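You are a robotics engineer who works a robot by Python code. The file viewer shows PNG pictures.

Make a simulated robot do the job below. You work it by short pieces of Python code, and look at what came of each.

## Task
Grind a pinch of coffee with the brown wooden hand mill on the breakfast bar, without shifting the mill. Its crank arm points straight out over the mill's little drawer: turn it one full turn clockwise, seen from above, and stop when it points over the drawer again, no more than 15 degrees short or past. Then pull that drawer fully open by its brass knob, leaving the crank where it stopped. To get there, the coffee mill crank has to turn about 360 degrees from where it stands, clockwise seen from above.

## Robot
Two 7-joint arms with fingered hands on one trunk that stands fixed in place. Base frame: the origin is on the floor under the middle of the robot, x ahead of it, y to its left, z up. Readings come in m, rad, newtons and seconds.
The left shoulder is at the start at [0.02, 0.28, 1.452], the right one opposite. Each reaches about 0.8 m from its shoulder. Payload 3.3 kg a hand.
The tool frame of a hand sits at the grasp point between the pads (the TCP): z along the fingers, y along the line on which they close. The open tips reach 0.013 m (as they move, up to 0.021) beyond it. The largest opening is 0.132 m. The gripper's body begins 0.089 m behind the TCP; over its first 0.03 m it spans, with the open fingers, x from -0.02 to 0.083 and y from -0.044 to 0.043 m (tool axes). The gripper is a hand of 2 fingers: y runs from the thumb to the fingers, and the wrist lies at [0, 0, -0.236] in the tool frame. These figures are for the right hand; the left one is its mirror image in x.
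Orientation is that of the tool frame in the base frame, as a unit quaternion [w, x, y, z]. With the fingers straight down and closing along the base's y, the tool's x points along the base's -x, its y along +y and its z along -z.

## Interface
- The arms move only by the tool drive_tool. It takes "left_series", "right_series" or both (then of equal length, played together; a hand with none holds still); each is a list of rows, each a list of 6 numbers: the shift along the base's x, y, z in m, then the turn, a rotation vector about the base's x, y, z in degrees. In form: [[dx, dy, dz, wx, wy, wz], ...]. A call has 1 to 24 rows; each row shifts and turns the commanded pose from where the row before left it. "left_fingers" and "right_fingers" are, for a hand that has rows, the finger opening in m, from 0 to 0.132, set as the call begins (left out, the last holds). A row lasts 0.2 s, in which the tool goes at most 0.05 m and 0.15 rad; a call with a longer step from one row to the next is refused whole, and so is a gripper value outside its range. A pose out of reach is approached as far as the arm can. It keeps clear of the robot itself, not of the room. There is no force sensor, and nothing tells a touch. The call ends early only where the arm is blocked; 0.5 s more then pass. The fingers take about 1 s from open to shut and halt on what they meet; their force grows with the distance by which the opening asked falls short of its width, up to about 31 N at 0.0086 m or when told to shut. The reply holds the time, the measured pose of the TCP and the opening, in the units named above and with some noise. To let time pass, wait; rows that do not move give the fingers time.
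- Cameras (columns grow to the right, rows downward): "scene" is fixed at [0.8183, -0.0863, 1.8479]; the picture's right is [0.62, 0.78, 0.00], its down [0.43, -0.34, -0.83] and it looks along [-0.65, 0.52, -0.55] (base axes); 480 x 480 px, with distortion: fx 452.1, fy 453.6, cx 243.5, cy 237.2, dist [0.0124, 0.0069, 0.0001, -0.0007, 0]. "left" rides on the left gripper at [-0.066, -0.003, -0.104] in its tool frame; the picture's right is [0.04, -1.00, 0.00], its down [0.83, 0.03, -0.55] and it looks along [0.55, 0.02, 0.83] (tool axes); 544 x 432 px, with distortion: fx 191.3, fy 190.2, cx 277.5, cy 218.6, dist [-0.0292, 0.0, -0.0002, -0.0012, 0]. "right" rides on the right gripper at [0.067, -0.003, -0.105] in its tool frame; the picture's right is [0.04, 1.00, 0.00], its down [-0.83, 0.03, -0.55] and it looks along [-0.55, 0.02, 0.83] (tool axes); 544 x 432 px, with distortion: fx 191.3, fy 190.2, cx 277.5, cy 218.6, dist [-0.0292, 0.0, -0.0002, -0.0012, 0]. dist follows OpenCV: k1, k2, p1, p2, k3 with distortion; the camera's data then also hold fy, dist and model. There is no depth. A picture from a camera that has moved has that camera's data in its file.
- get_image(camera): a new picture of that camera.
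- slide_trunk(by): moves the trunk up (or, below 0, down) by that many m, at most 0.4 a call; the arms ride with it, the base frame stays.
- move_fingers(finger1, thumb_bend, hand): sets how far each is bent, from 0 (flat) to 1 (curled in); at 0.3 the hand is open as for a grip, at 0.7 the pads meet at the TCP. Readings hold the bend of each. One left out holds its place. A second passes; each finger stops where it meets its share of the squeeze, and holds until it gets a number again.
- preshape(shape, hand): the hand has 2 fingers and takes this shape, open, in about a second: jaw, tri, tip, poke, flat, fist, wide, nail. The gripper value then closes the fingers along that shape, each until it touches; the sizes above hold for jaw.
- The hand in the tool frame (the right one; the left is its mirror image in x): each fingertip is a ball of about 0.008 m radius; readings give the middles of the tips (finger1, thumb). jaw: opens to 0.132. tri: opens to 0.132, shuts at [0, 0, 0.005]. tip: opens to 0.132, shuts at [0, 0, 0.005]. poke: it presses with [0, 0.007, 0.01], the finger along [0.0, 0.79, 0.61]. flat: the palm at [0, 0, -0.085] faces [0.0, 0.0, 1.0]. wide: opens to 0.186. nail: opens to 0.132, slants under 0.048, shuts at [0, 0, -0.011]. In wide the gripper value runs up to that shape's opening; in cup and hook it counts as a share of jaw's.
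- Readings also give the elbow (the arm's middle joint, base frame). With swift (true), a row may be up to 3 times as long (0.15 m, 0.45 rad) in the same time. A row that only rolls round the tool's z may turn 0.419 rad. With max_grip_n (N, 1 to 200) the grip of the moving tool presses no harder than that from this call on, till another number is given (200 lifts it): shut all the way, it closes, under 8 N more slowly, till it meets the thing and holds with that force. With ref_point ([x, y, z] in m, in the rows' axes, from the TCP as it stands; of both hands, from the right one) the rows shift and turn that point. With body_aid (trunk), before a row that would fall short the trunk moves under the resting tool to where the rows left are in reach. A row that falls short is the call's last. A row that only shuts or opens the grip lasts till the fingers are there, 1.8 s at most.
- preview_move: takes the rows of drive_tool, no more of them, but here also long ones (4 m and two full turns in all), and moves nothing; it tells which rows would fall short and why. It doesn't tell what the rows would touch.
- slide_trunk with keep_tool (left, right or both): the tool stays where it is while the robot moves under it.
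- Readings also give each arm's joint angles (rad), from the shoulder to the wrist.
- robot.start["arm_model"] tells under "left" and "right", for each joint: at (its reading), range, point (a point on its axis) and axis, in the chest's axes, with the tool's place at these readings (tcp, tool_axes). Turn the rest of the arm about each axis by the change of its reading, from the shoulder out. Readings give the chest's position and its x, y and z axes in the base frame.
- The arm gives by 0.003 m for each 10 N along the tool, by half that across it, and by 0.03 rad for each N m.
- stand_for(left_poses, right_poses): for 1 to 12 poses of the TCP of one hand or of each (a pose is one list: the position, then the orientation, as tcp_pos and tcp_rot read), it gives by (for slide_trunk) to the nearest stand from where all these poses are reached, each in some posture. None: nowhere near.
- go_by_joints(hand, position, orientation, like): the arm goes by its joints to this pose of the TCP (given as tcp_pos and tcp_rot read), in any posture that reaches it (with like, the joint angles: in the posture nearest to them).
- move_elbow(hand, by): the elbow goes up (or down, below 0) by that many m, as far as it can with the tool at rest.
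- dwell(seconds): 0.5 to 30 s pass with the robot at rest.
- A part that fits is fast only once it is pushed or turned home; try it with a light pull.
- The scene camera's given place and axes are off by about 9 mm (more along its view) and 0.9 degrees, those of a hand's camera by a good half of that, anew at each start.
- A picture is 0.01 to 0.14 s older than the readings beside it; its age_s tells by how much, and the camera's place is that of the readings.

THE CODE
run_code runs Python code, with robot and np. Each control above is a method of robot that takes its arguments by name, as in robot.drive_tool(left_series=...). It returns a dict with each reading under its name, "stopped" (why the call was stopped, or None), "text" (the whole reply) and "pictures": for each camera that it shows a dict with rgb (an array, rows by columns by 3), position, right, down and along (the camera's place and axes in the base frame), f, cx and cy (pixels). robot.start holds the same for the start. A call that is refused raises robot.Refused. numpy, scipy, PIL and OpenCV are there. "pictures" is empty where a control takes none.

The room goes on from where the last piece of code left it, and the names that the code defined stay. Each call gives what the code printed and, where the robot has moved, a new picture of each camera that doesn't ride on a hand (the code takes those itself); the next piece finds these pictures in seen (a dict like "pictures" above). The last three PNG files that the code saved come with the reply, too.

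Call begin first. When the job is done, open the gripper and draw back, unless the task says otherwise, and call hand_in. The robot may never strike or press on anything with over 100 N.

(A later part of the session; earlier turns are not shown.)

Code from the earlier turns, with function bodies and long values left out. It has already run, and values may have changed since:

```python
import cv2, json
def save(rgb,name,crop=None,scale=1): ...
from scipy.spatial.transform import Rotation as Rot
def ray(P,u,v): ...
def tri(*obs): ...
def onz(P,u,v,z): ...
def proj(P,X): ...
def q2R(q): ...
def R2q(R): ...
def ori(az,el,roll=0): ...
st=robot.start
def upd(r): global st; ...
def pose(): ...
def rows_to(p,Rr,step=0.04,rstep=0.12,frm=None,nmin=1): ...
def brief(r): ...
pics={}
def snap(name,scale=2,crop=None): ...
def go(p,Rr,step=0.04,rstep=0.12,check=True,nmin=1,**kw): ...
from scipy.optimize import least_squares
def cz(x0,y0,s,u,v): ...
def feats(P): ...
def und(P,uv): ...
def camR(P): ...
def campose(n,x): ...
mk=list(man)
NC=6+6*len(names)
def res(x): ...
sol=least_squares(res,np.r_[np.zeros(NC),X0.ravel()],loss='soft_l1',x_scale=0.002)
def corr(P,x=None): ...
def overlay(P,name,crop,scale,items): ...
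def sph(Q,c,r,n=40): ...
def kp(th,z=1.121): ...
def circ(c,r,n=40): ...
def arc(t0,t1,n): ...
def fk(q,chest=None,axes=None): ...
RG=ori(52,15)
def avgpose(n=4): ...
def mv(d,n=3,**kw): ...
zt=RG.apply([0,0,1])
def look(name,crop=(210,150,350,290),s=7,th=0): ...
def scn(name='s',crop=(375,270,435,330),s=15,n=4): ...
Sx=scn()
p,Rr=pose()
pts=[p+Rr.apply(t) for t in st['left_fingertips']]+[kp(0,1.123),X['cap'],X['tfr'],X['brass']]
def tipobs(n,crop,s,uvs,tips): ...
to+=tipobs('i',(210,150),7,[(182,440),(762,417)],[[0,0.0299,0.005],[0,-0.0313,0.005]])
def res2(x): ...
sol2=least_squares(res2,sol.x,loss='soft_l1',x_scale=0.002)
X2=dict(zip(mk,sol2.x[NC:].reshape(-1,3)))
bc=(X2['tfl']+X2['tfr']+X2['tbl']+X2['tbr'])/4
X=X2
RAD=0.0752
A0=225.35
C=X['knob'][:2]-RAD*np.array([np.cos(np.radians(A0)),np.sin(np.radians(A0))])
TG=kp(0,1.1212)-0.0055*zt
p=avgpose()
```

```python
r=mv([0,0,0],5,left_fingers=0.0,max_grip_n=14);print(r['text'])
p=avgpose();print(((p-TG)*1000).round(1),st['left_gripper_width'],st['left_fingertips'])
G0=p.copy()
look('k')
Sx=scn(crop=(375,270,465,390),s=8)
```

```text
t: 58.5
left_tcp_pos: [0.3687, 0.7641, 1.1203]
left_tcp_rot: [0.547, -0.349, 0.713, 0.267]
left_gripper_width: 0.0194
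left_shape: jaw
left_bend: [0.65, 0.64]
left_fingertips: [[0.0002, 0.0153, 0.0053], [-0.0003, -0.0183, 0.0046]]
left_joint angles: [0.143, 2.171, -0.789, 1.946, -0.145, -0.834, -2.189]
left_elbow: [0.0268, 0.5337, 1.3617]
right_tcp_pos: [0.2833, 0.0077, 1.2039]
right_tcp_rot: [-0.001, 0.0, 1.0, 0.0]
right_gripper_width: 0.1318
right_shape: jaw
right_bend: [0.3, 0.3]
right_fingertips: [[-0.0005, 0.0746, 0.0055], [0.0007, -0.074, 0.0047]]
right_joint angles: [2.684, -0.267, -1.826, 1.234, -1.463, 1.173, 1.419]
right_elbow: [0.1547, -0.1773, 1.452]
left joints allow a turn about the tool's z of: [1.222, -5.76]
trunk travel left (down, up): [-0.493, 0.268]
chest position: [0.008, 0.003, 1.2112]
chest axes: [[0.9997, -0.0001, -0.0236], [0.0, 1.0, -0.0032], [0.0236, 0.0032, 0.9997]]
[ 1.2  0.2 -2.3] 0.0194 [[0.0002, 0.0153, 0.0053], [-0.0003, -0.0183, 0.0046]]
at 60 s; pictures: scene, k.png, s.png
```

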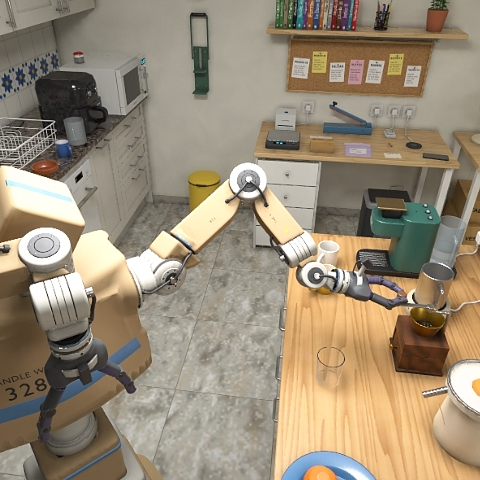

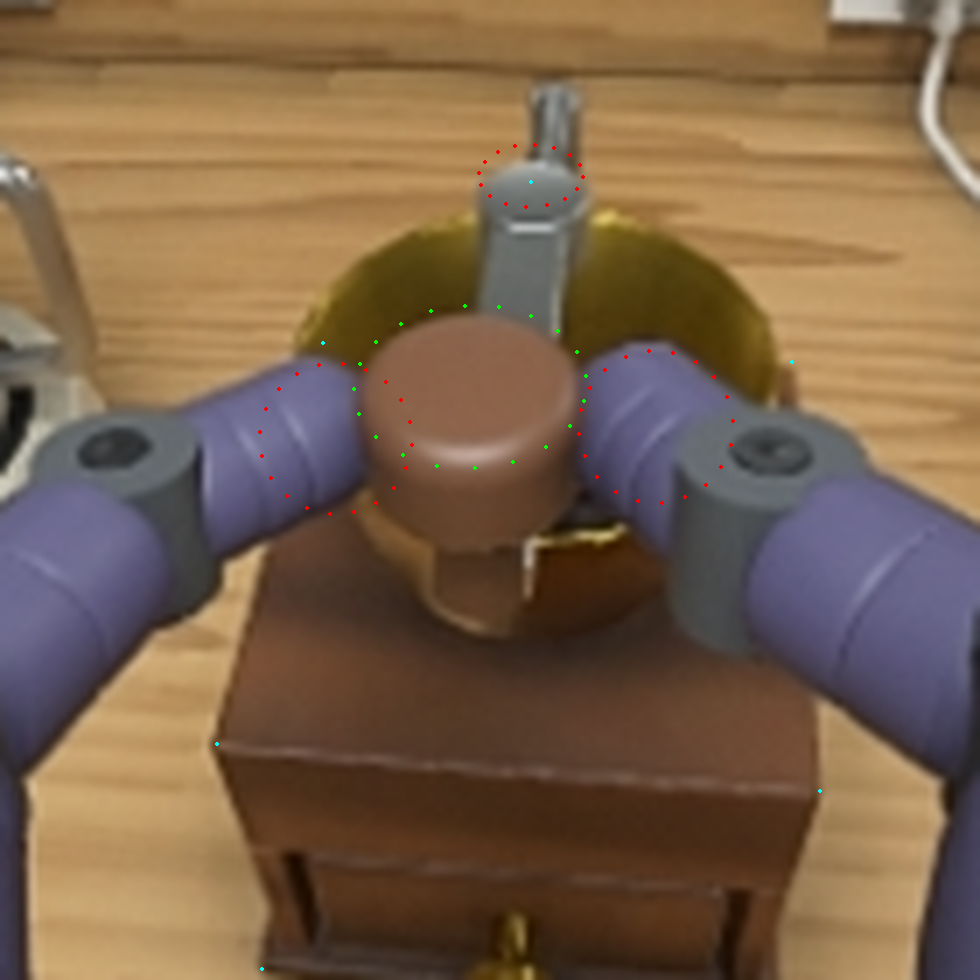

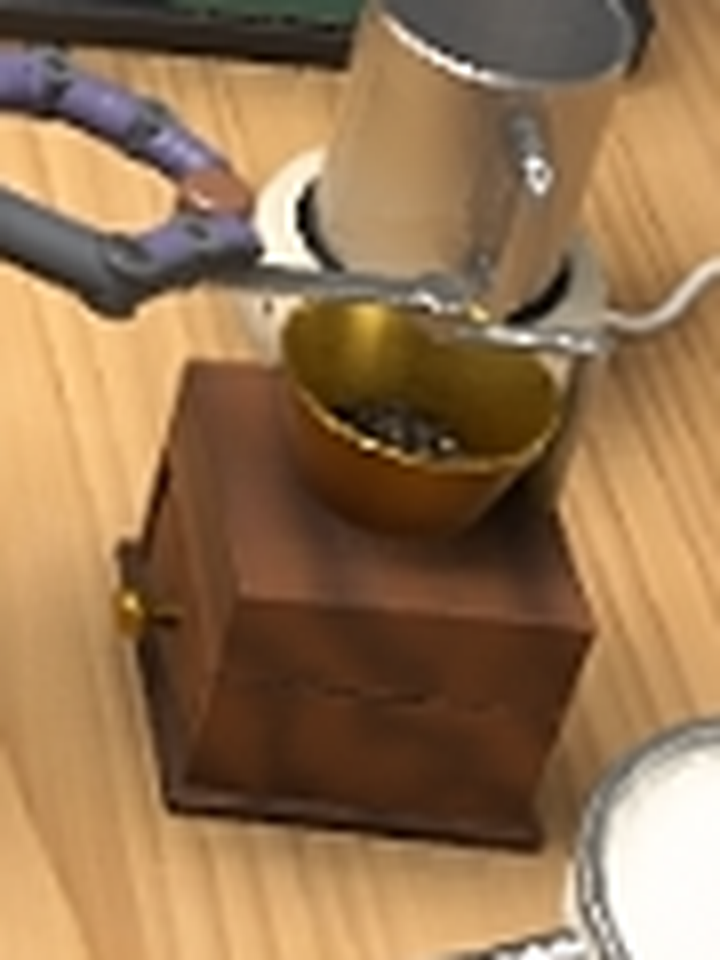

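```python
Sref=Sx
def shift(P):
    out=[]
    for (x0,y0,x1,y1) in [(390,360,404,378),(434,362,448,380),(397,338,450,356),(310,262,340,296)]:
        a=cv2.resize(cv2.cvtColor(Sref['rgb'],cv2.COLOR_RGB2GRAY)[y0:y1,x0:x1],None,fx=8,fy=8,interpolation=cv2.INTER_CUBIC)
        b=cv2.resize(cv2.cvtColor(P['rgb'],cv2.COLOR_RGB2GRAY)[y0-6:y1+6,x0-6:x1+6],None,fx=8,fy=8,interpolation=cv2.INTER_CUBIC)
        m=cv2.matchTemplate(b,a,cv2.TM_CCOEFF_NORMED);_,v,_,l=cv2.minMaxLoc(m)
        out.append(((l[0]-48)/8,(l[1]-48)/8,round(v,2)))
    return out
TH=0
def turn(t1,deg=3):
    global TH
    n=int(np.ceil(abs(t1-TH)/deg));r=upd(robot.drive_tool(left_series=arc(TH,t1,n)));TH=t1
    p,Rr=pose();Sx=scn(crop=(375,270,465,390),s=8,n=2)
    print(TH,r['stopped'],'err',((p-(G0+kp(TH)-kp(0)))*1000).round(1),np.degrees((Rr*RG.inv()).as_rotvec()).round(1),'w',r['left_gripper_width'],r['left_fingertips'],'\n   mill px',shift(Sx))
    return r
turn(20,2);look('m',(190,140,370,320),5,TH)
```

```text
20 None err [-1.5 -0.7  0.2] [ 0.  -0.1 -0.1] w 0.0181 [[0.0001, 0.0174, 0.0055], [-0.0005, -0.0174, 0.0047]] 
   mill px [(0.0, 0.0, 1.0), (0.0, 0.0, 1.0), (0.0, 0.0, 0.99), (1.25, -6.0, 0.74)]
at 63 s; pictures: scene, s.png, m.png
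```

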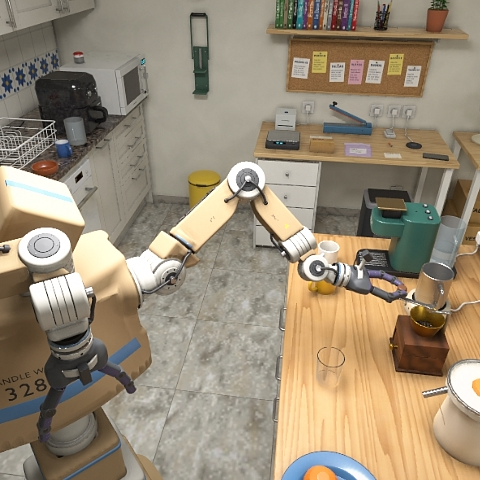

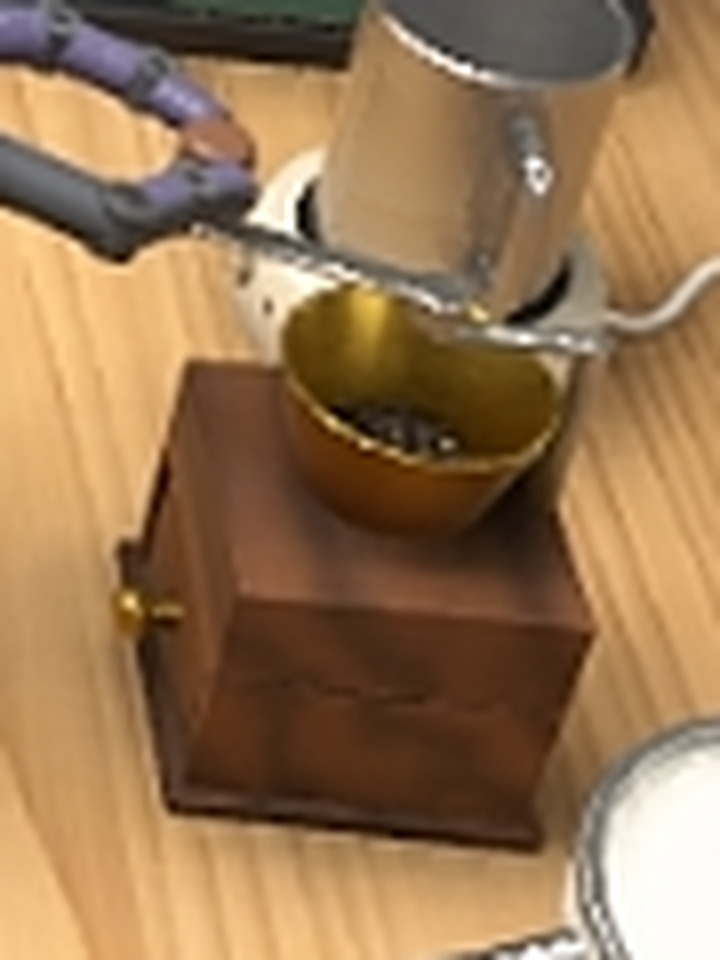

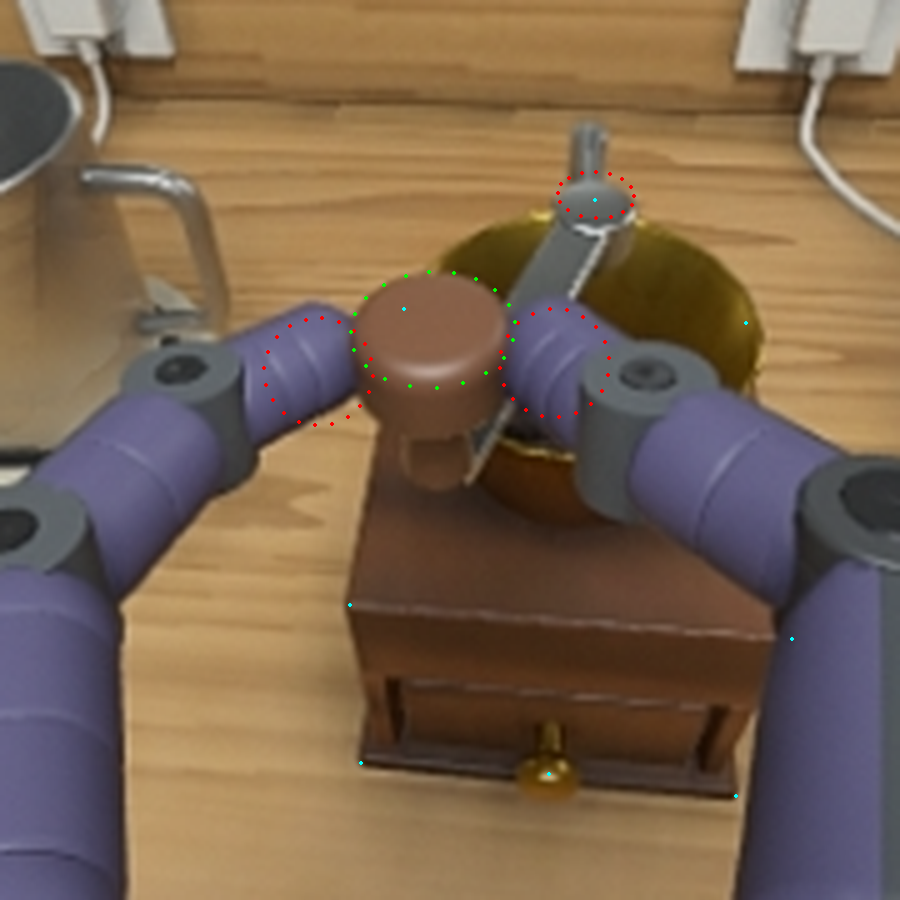

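```python
def shift(P):
    out=[]
    for (x0,y0,x1,y1) in [(390,360,404,378),(434,362,448,380),(397,343,450,356)]:
        a=cv2.resize(cv2.cvtColor(Sref['rgb'],cv2.COLOR_RGB2GRAY)[y0:y1,x0:x1],None,fx=8,fy=8,interpolation=cv2.INTER_CUBIC)
        b=cv2.resize(cv2.cvtColor(P['rgb'],cv2.COLOR_RGB2GRAY)[y0-6:y1+6,x0-6:x1+6],None,fx=8,fy=8,interpolation=cv2.INTER_CUBIC)
        m=cv2.matchTemplate(b,a,cv2.TM_CCOEFF_NORMED);_,v,_,l=cv2.minMaxLoc(m)
        out.append(((l[0]-48)/8,(l[1]-48)/8,round(v,2)))
    global lastshift;lastshift=out
    return out
def turns(ts):
    for t in ts:
        r=turn(t,2.5)
        if r['stopped'] or not 0.015<r['left_gripper_width']<0.024 or max(max(abs(s[0]),abs(s[1])) for s in lastshift)>0.7: print('HALT');break
    look('m',(190,140,370,320),5,TH)
turns([45,70,90])
```

```text
45 None err [-1.4 -0.4  0.9] [ 0.1  0.1 -0.2] w 0.0175 [[0.0001, 0.0174, 0.0055], [0.0004, -0.0158, 0.0027]] 
   mill px [(0.0, 0.0, 1.0), (0.0, 0.0, 1.0), (0.125, 0.0, 0.98)]
70 None err [-0.2 -0.5  0.4] [-0.1 -0.   0.1] w 0.0001 [[0.0001, 0.0051, 0.0057], [-0.0006, -0.0057, 0.0036]] 
   mill px [(0.125, 0.25, 0.99), (0.0, 0.25, 0.99), (0.25, 0.25, 0.96)]
HALT
at 68 s; pictures: scene, s.png, m.png
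```

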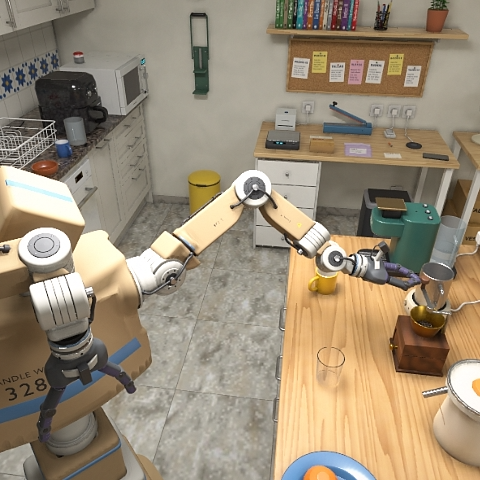

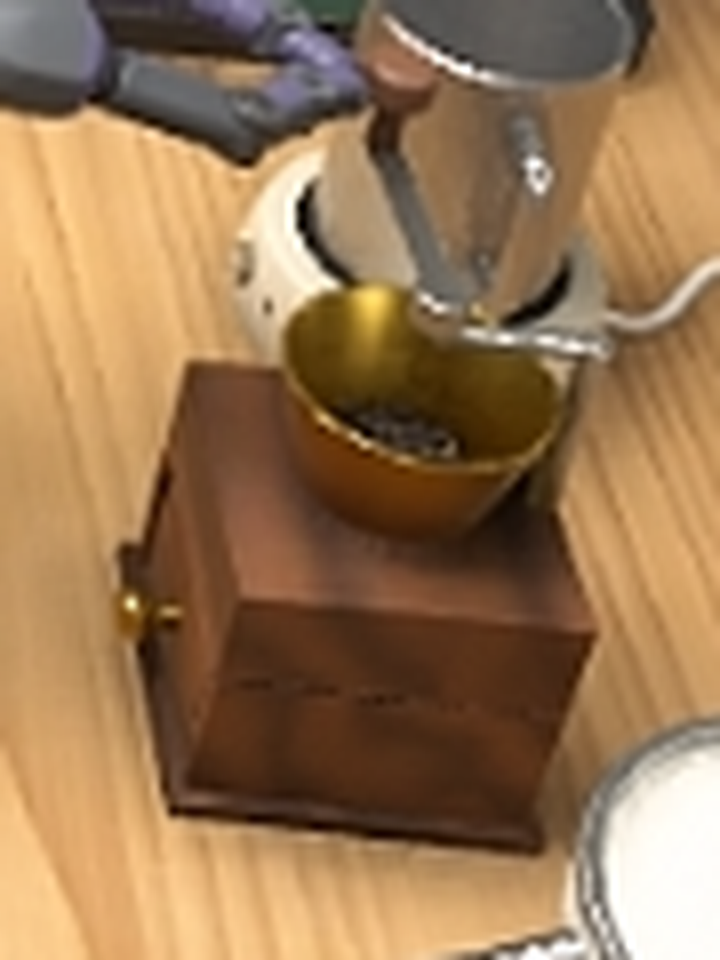

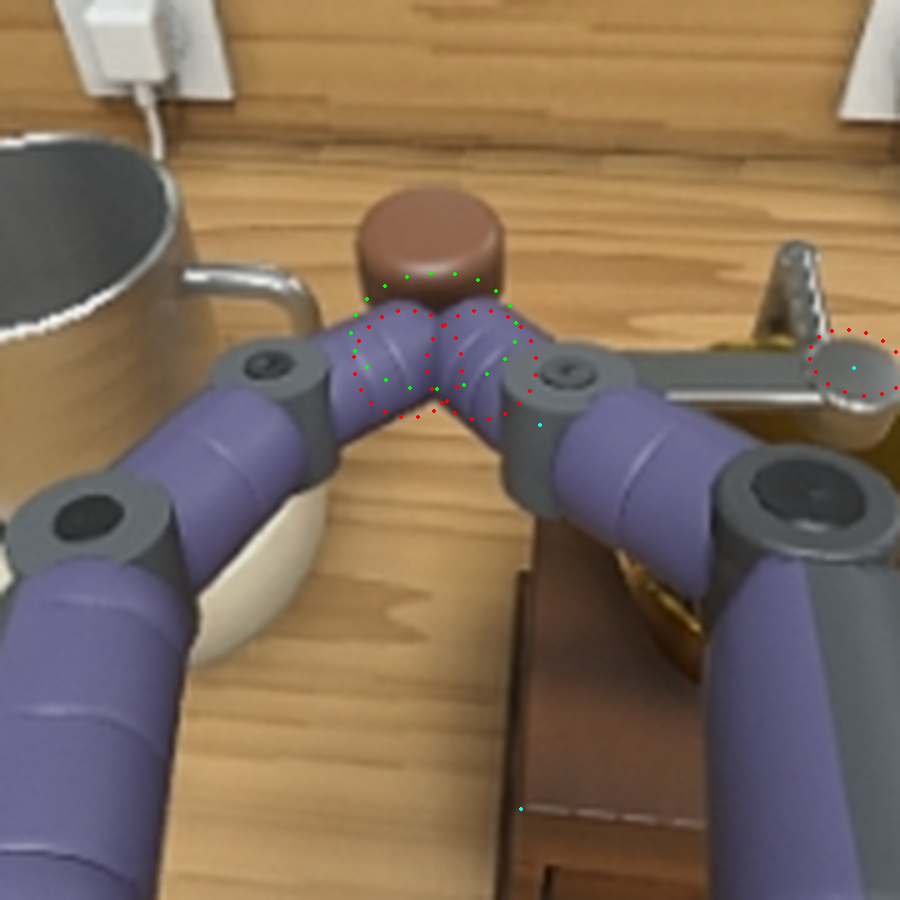

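```python
fw=np.array([np.cos(np.radians(52)),np.sin(np.radians(52)),0]);lf=np.array([-fw[1],fw[0],0])
def crank_angle(name,crop,s,u,v):
    k=onz(corr(pics[name]),*cz(*crop,s,u,v),1.128);d=k[:2]-C
    return k,round(float((A0-np.degrees(np.arctan2(d[1],d[0])))%360),1),round(float(np.linalg.norm(d)),4)
print(crank_angle('m',(190,140),5,431,222))
mv(-0.008*fw+[0,0,0.001],3)
r=mv([0,0,0],5,left_fingers=0.032,max_grip_n=8);print(r['left_gripper_width'],r['left_fingertips'])
look('m',(190,140,370,320),5,84)
```

```text
(array([0.369 , 0.8709, 1.128 ]), 87.5, 0.0736)
0.0309 [[0.0001, 0.0236, 0.0054], [0.0001, -0.0256, 0.0051]]
at 70 s; pictures: scene, m.png
```

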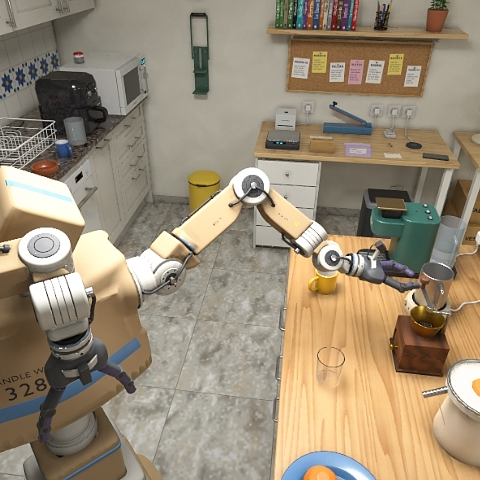

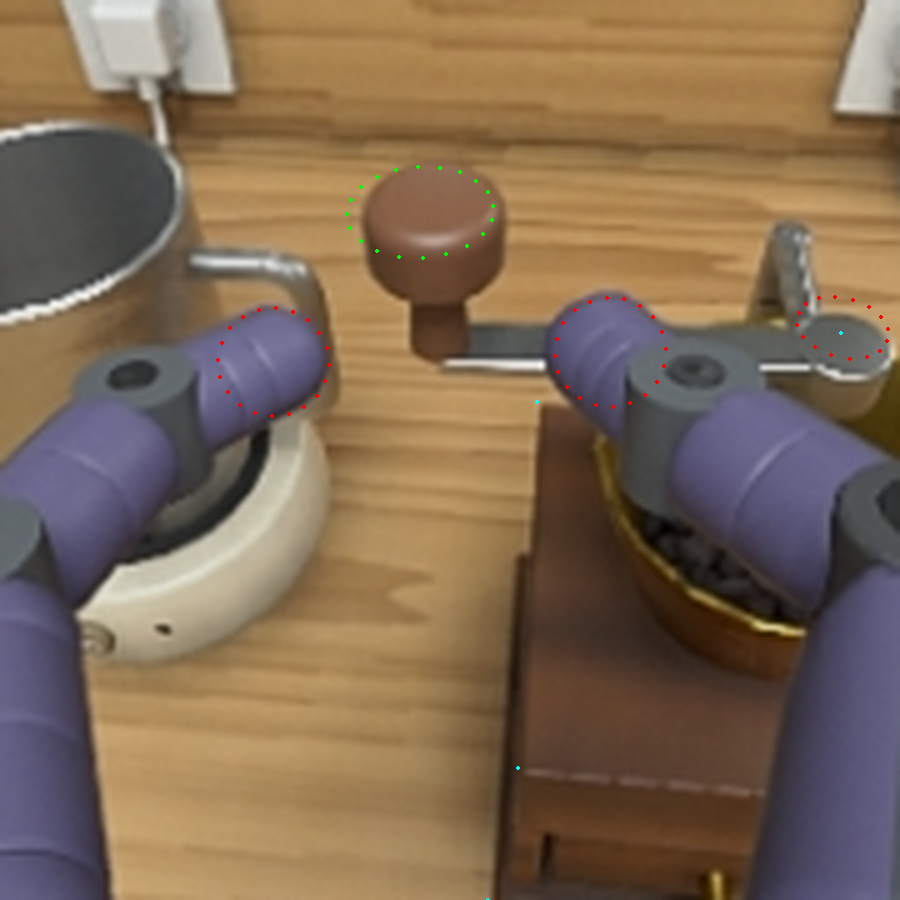

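```python
DC=0.0185;ZT=1.1205
def nrm(psi): return np.cos(np.radians(psi))*fw+np.sin(np.radians(psi))*lf
def phi(th): return A0-90-52-th
def tcpL(th,gap=0,lim=-125):
    psi=max(phi(th),lim)
    return kp(th,ZT)-(DC+gap)*nrm(psi)-RG.apply([0,0.0238,0.005])
def path(pts,**kw):
    pts=np.array(pts);rows=[list(map(float,np.r_[d,0,0,0])) for d in np.diff(pts,axis=0)]
    t=robot.preview_move(left_series=rows)['text']
    if not t.startswith('every row'): print(t);return None
    return upd(robot.drive_tool(left_series=rows,**kw))
def push(fn,t1,deg=2.5):
    global TH
    n=int(np.ceil(abs(t1-TH)/deg));r=path([fn(t) for t in np.linspace(TH,t1,n+1)]);TH=t1
    p,Rr=pose();Sx=scn(crop=(375,270,465,390),s=8,n=2)
    print(TH,r['stopped'],'err',((p-fn(TH))*1000).round(1),np.degrees((Rr*RG.inv()).as_rotvec()).round(1),'w',r['left_gripper_width'],r['left_fingertips'],'\n   mill px',shift(Sx))
    return r
p=avgpose(3);TH=80;print(tcpL(TH)-p)
mv(tcpL(TH)-p,6)
p=avgpose(3);print(tcpL(TH)-p)
look('m0',(190,140,370,320),5,85)
push(tcpL,100);push(tcpL,120)
look('m',(190,140,370,320),5,TH)
```

```text
[ 0.02022773 -0.01179163 -0.0003059 ]
[-0.0010056   0.00040837  0.0002941 ]
100 None err [1.3 1.7 1.2] [-0.1 -0.  -0. ] w 0.0321 [[0.0001, 0.0249, 0.0058], [0.0001, -0.0256, 0.0051]] 
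   mill px [(0.0, 0.125, 1.0), (0.0, 0.25, 0.99), (0.25, 0.25, 0.97)]
120 None err [2.2 0.9 1.2] [-0.1  0.  -0.1] w 0.0306 [[-0.0003, 0.0239, 0.0067], [0.0001, -0.0256, 0.0051]] 
   mill px [(0.0, 0.125, 1.0), (0.0, 0.25, 0.99), (0.25, 0.25, 0.97)]
at 79 s; pictures: scene, m0.png, s.png, m.png
```

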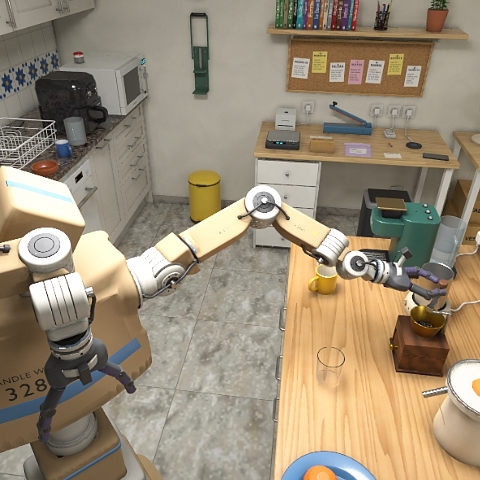

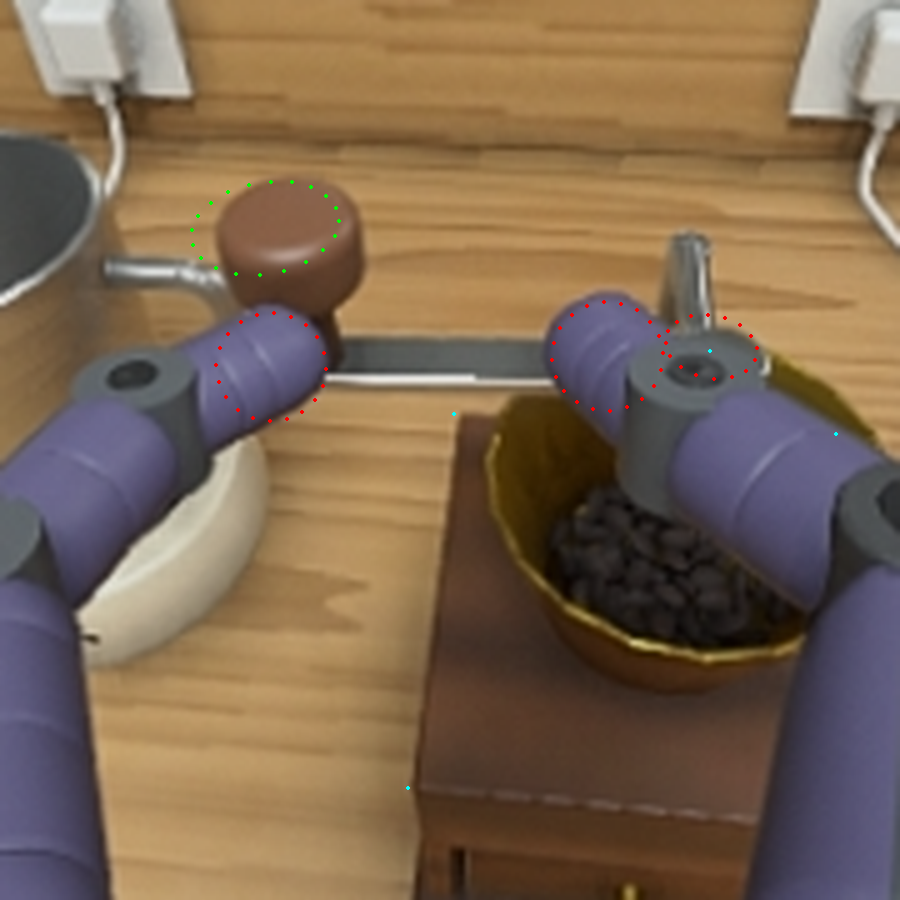

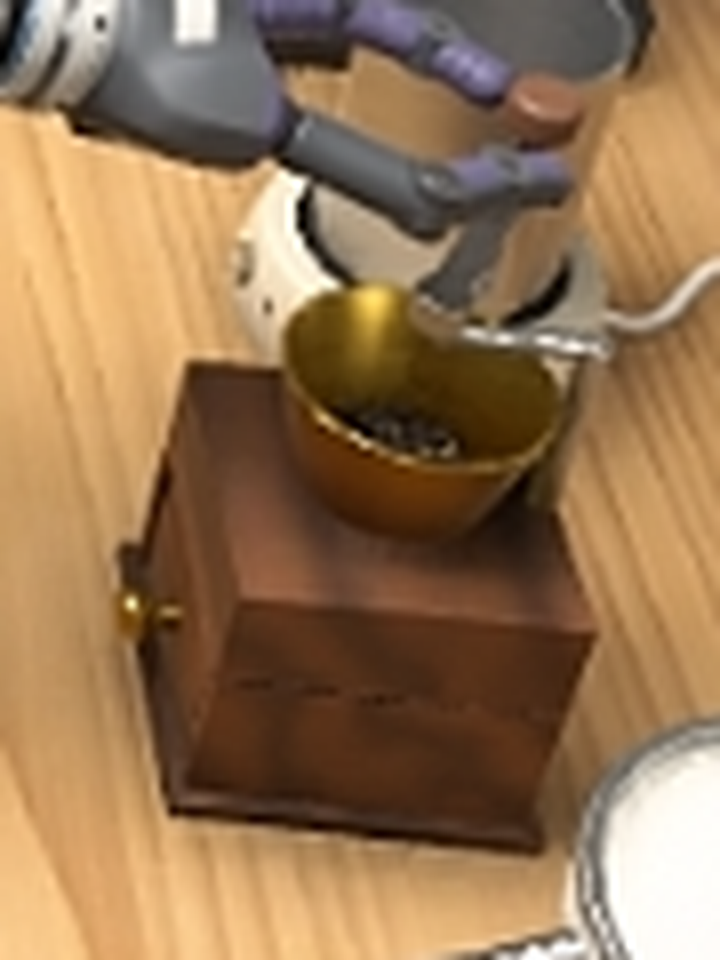

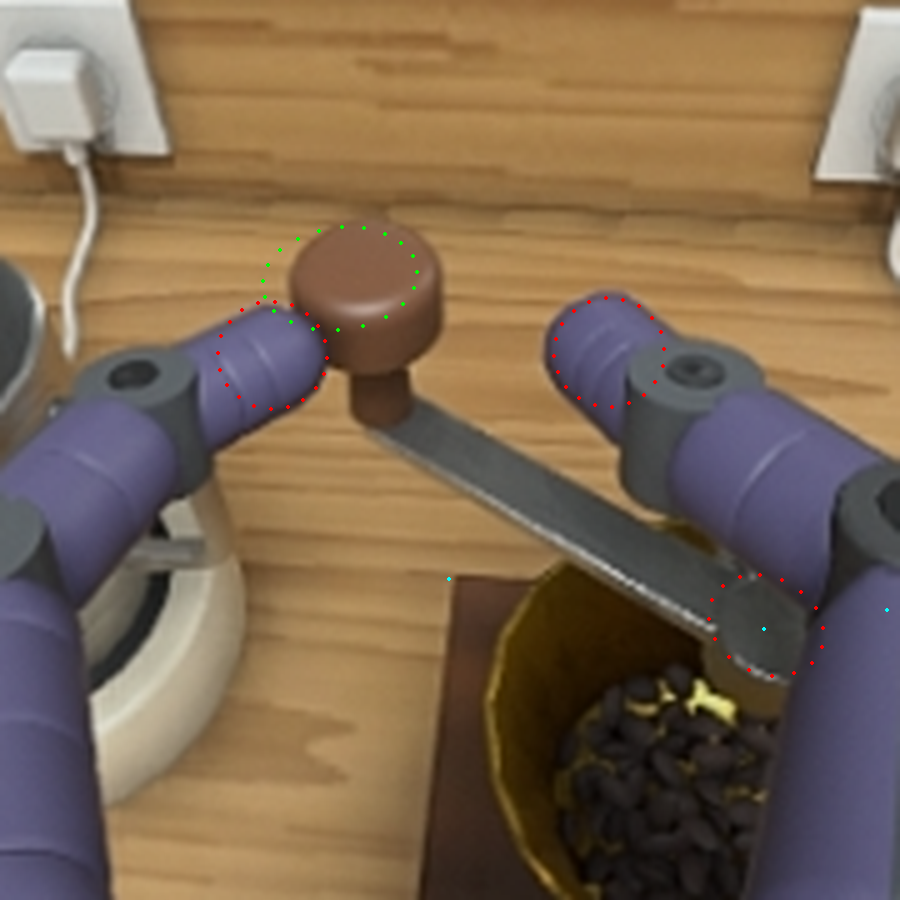

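```python
def pushes(fn,ts):
    for t in ts:
        r=push(fn,t)
        if r['stopped'] or max(max(abs(s[0]),abs(s[1])) for s in lastshift)>0.7: print('HALT');return False
    return True
if pushes(tcpL,[145,170]):
    look('m0',(190,140,370,320),5,TH)
    pushes(tcpL,[190,205])
look('m',(190,140,370,320),5,TH)
```

```text
145 None err [0.3 0.5 0. ] [-0.1  0.  -0.1] w 0.0316 [[0.0, 0.0243, 0.0056], [0.0001, -0.0256, 0.0051]] 
   mill px [(0.0, 0.125, 1.0), (0.0, 0.25, 0.99), (0.25, 0.25, 0.98)]
170 None err [ 1.1 -0.8 -0.6] [-0.1 -0.  -0. ] w 0.0316 [[0.0, 0.0243, 0.0056], [0.0001, -0.0256, 0.0051]] 
   mill px [(0.125, 0.25, 1.0), (0.0, 0.25, 0.99), (0.125, 0.25, 0.97)]
190 None err [ 0.8 -0.3  0.2] [-0.1 -0.  -0. ] w 0.031 [[0.0, 0.0243, 0.0056], [0.0001, -0.0256, 0.0051]] 
   mill px [(0.125, 0.25, 0.99), (-0.125, 0.25, 0.98), (0.125, 0.5, 0.86)]
205 None err [ 1.3 -0.1 -0.6] [-0.1 -0.  -0. ] w 0.0306 [[-0.0006, 0.0238, 0.0062], [0.0001, -0.0256, 0.0051]] 
   mill px [(0.125, 0.25, 0.99), (-0.125, 0.5, 0.95), (0.25, 0.625, 0.77)]
at 88 s; pictures: scene, m0.png, s.png, m.png
```

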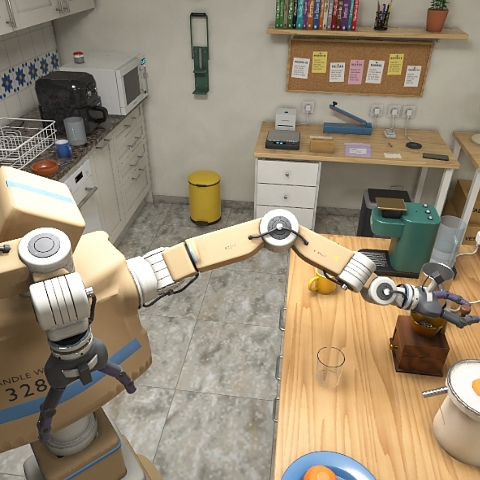

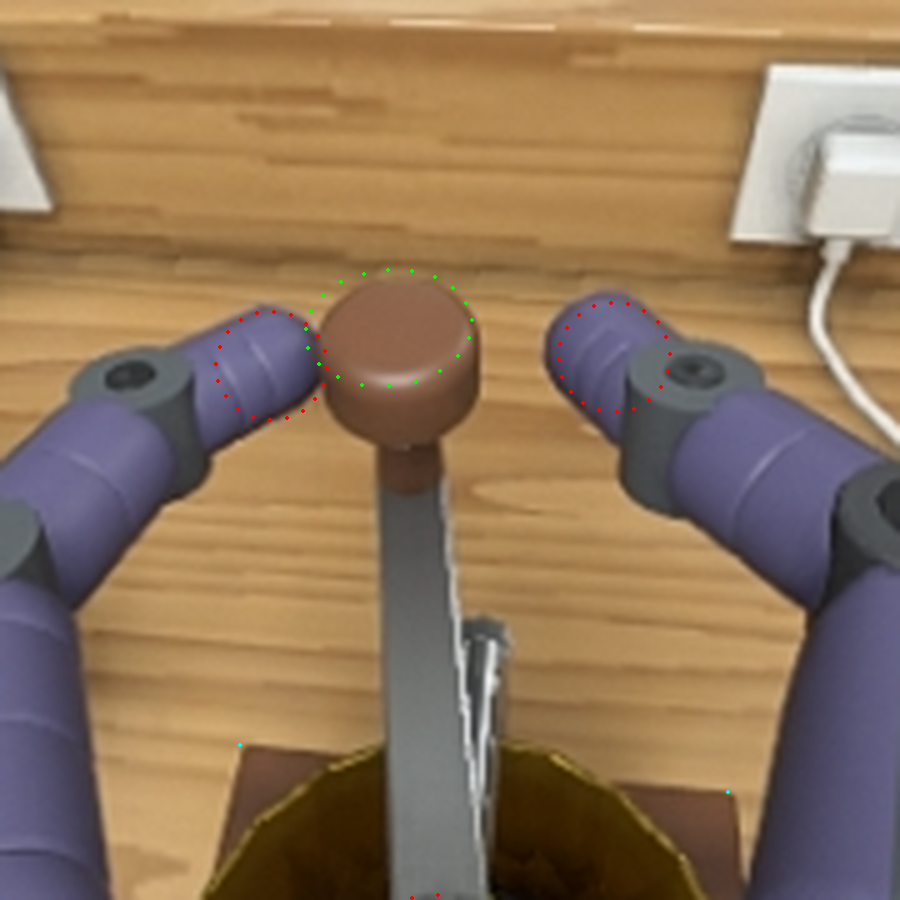

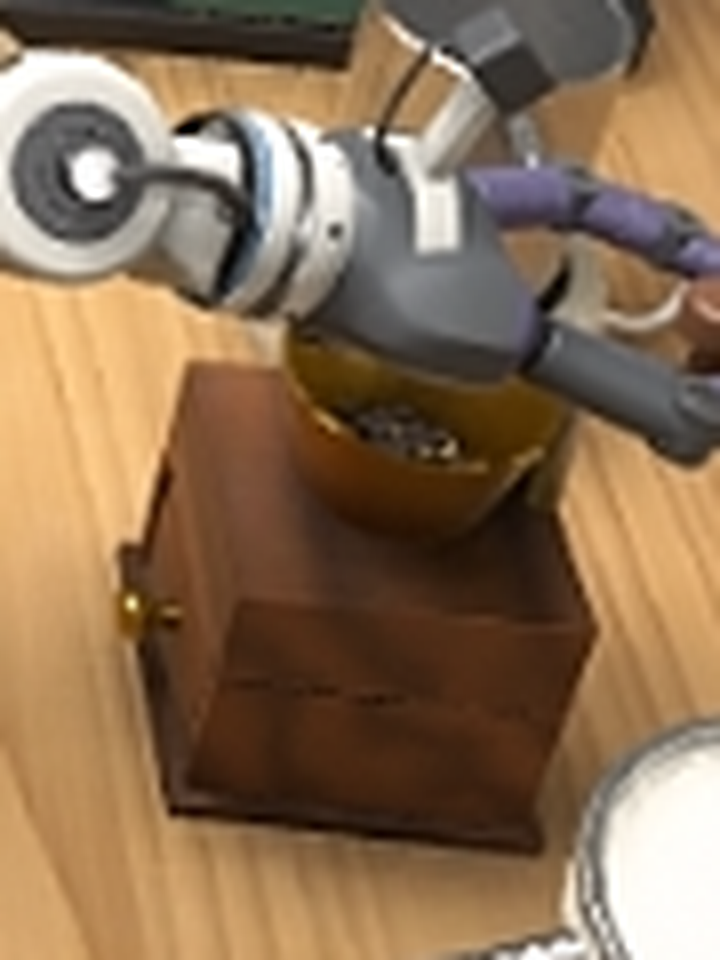

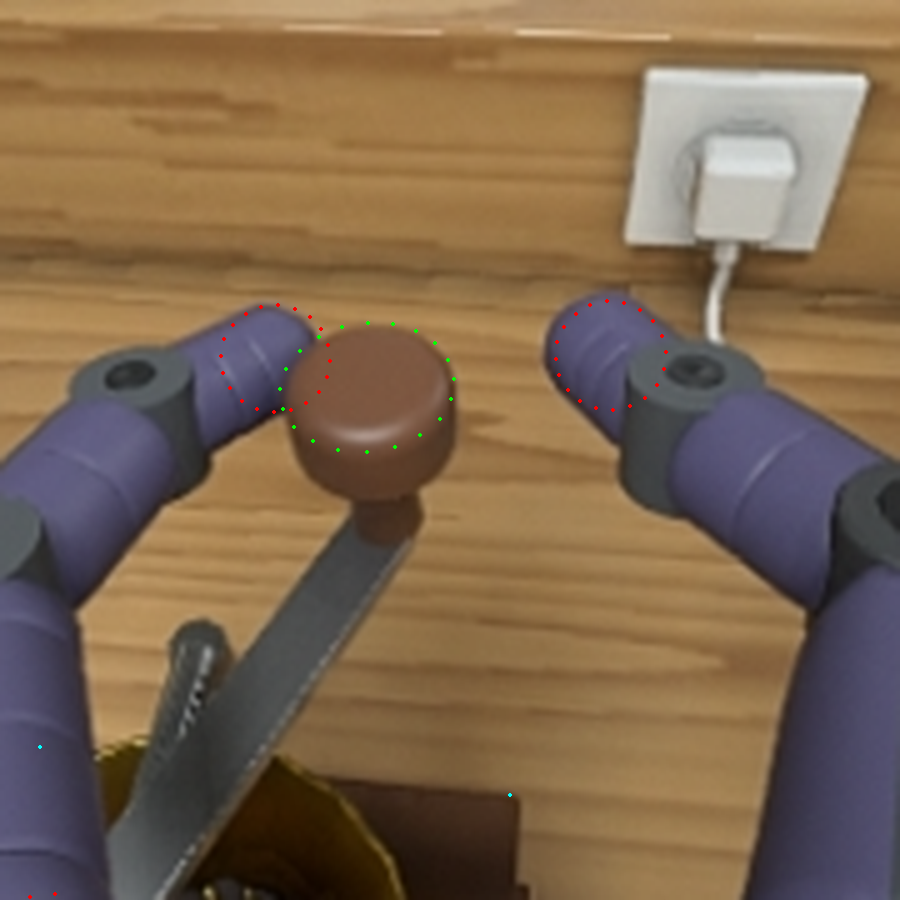

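```python
tcpL2=lambda th: tcpL(th,0,-147)
def pushes(fn,ts):
    for t in ts:
        r=push(fn,t)
        if r['stopped'] or max(abs(lastshift[0][0]),abs(lastshift[0][1]))>0.6: print('HALT');return False
    return True
if pushes(tcpL2,[220,235]):
    look('m0',(190,140,370,320),5,TH)
    pushes(tcpL2,[250,262])
look('m',(190,140,370,320),5,TH)
```

```text
220 None err [ 1.3 -1.2  0.6] [-0.2 -0.  -0.1] w 0.031 [[0.0003, 0.0231, 0.0052], [0.0001, -0.0256, 0.0051]] 
   mill px [(0.125, 0.25, 0.99), (-0.125, 0.5, 0.92), (0.25, 0.375, 0.83)]
235 None err [ 1.7 -1.  -0.2] [-0.1 -0.  -0. ] w 0.0309 [[-0.0002, 0.0247, 0.005], [0.0001, -0.0256, 0.0051]] 
   mill px [(0.125, 0.25, 0.98), (-0.125, 0.5, 0.91), (0.25, 0.375, 0.88)]
250 None err [ 1.1 -0.5 -0.2] [-0.1 -0.  -0. ] w 0.0305 [[0.0, 0.0246, 0.0059], [0.0001, -0.0256, 0.0051]] 
   mill px [(0.125, 0.25, 0.98), (-0.125, 0.5, 0.93), (0.25, 0.25, 0.88)]
262 None err [1.5 0.2 0.5] [-0.1 -0.   0.1] w 0.0317 [[0.0, 0.0242, 0.0048], [0.0001, -0.0256, 0.0051]] 
   mill px [(0.125, 0.25, 0.98), (-0.125, 0.5, 0.93), (0.25, 0.25, 0.88)]
at 95 s; pictures: scene, m0.png, s.png, m.png
```

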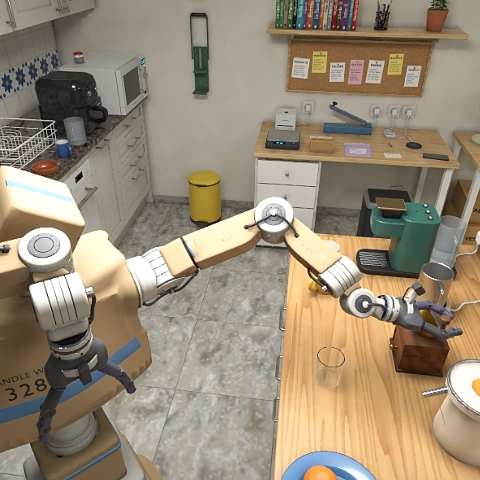

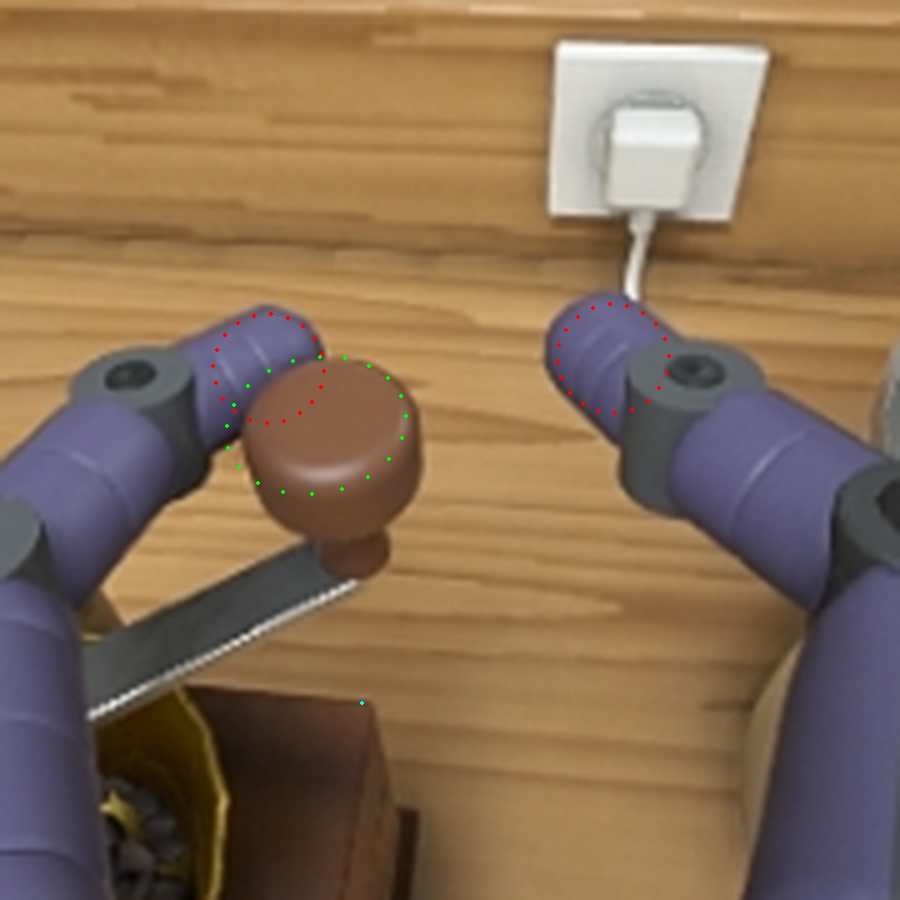

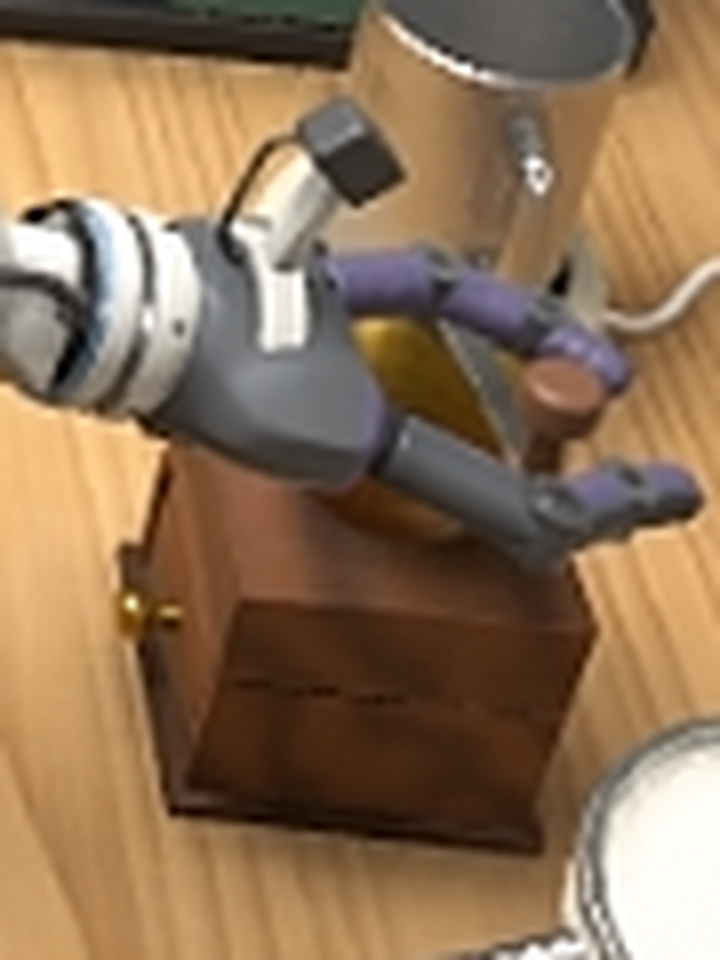

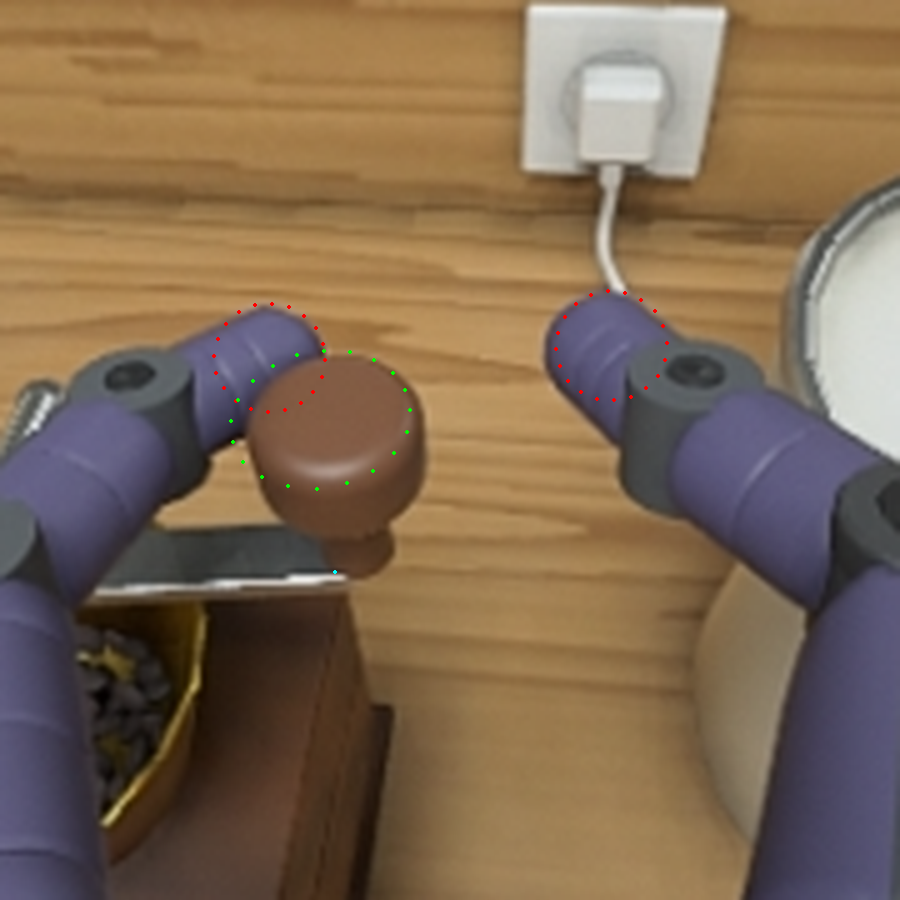

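```python
pushes(tcpL2,[276])
def tcpR(th,gap=0,lim=133):
    psi=min(phi(th)+360,lim)
    return kp(th,ZT)-(DC+gap)*nrm(psi)-RG.apply([0,-0.0252,0.005])-0.001*lf
a0=tcpL2(276);a1=tcpR(272)
print(a1-a0,(a1-a0)@fw,(a1-a0)@lf)
r=path([a0+(a1-a0)*s for s in np.linspace(0,1,9)]);TH=272
look('m0',(190,140,370,320),5,276)
pushes(tcpR,[285,300])
look('m',(190,140,370,320),5,TH)
```

```text
276 None err [ 1.7 -1.3 -1.3] [-0.  0.  0.] w 0.0309 [[0.0013, 0.0229, 0.0047], [0.0001, -0.0256, 0.0051]] 
   mill px [(0.125, 0.25, 0.98), (-0.125, 0.5, 0.93), (0.25, 0.25, 0.89)]
[-0.01706702  0.01620224  0.        ] 0.0022600335237629404 0.023424093032790114
285 None err [ 2.3 -0.8 -1.1] [-0.  0.  0.] w 0.0336 [[-0.0001, 0.0241, 0.0051], [-0.0001, -0.024, 0.0036]] 
   mill px [(0.125, 0.25, 0.98), (-0.125, 0.5, 0.95), (0.125, 0.25, 0.93)]
300 None err [ 1.6 -0.6 -1.6] [-0.  0.  0.] w 0.0314 [[-0.0001, 0.0241, 0.0051], [0.0002, -0.0232, 0.0051]] 
   mill px [(0.125, 0.25, 0.99), (-0.125, 0.375, 0.97), (0.125, 0.25, 0.94)]
at 102 s; pictures: scene, m0.png, s.png, m.png
```

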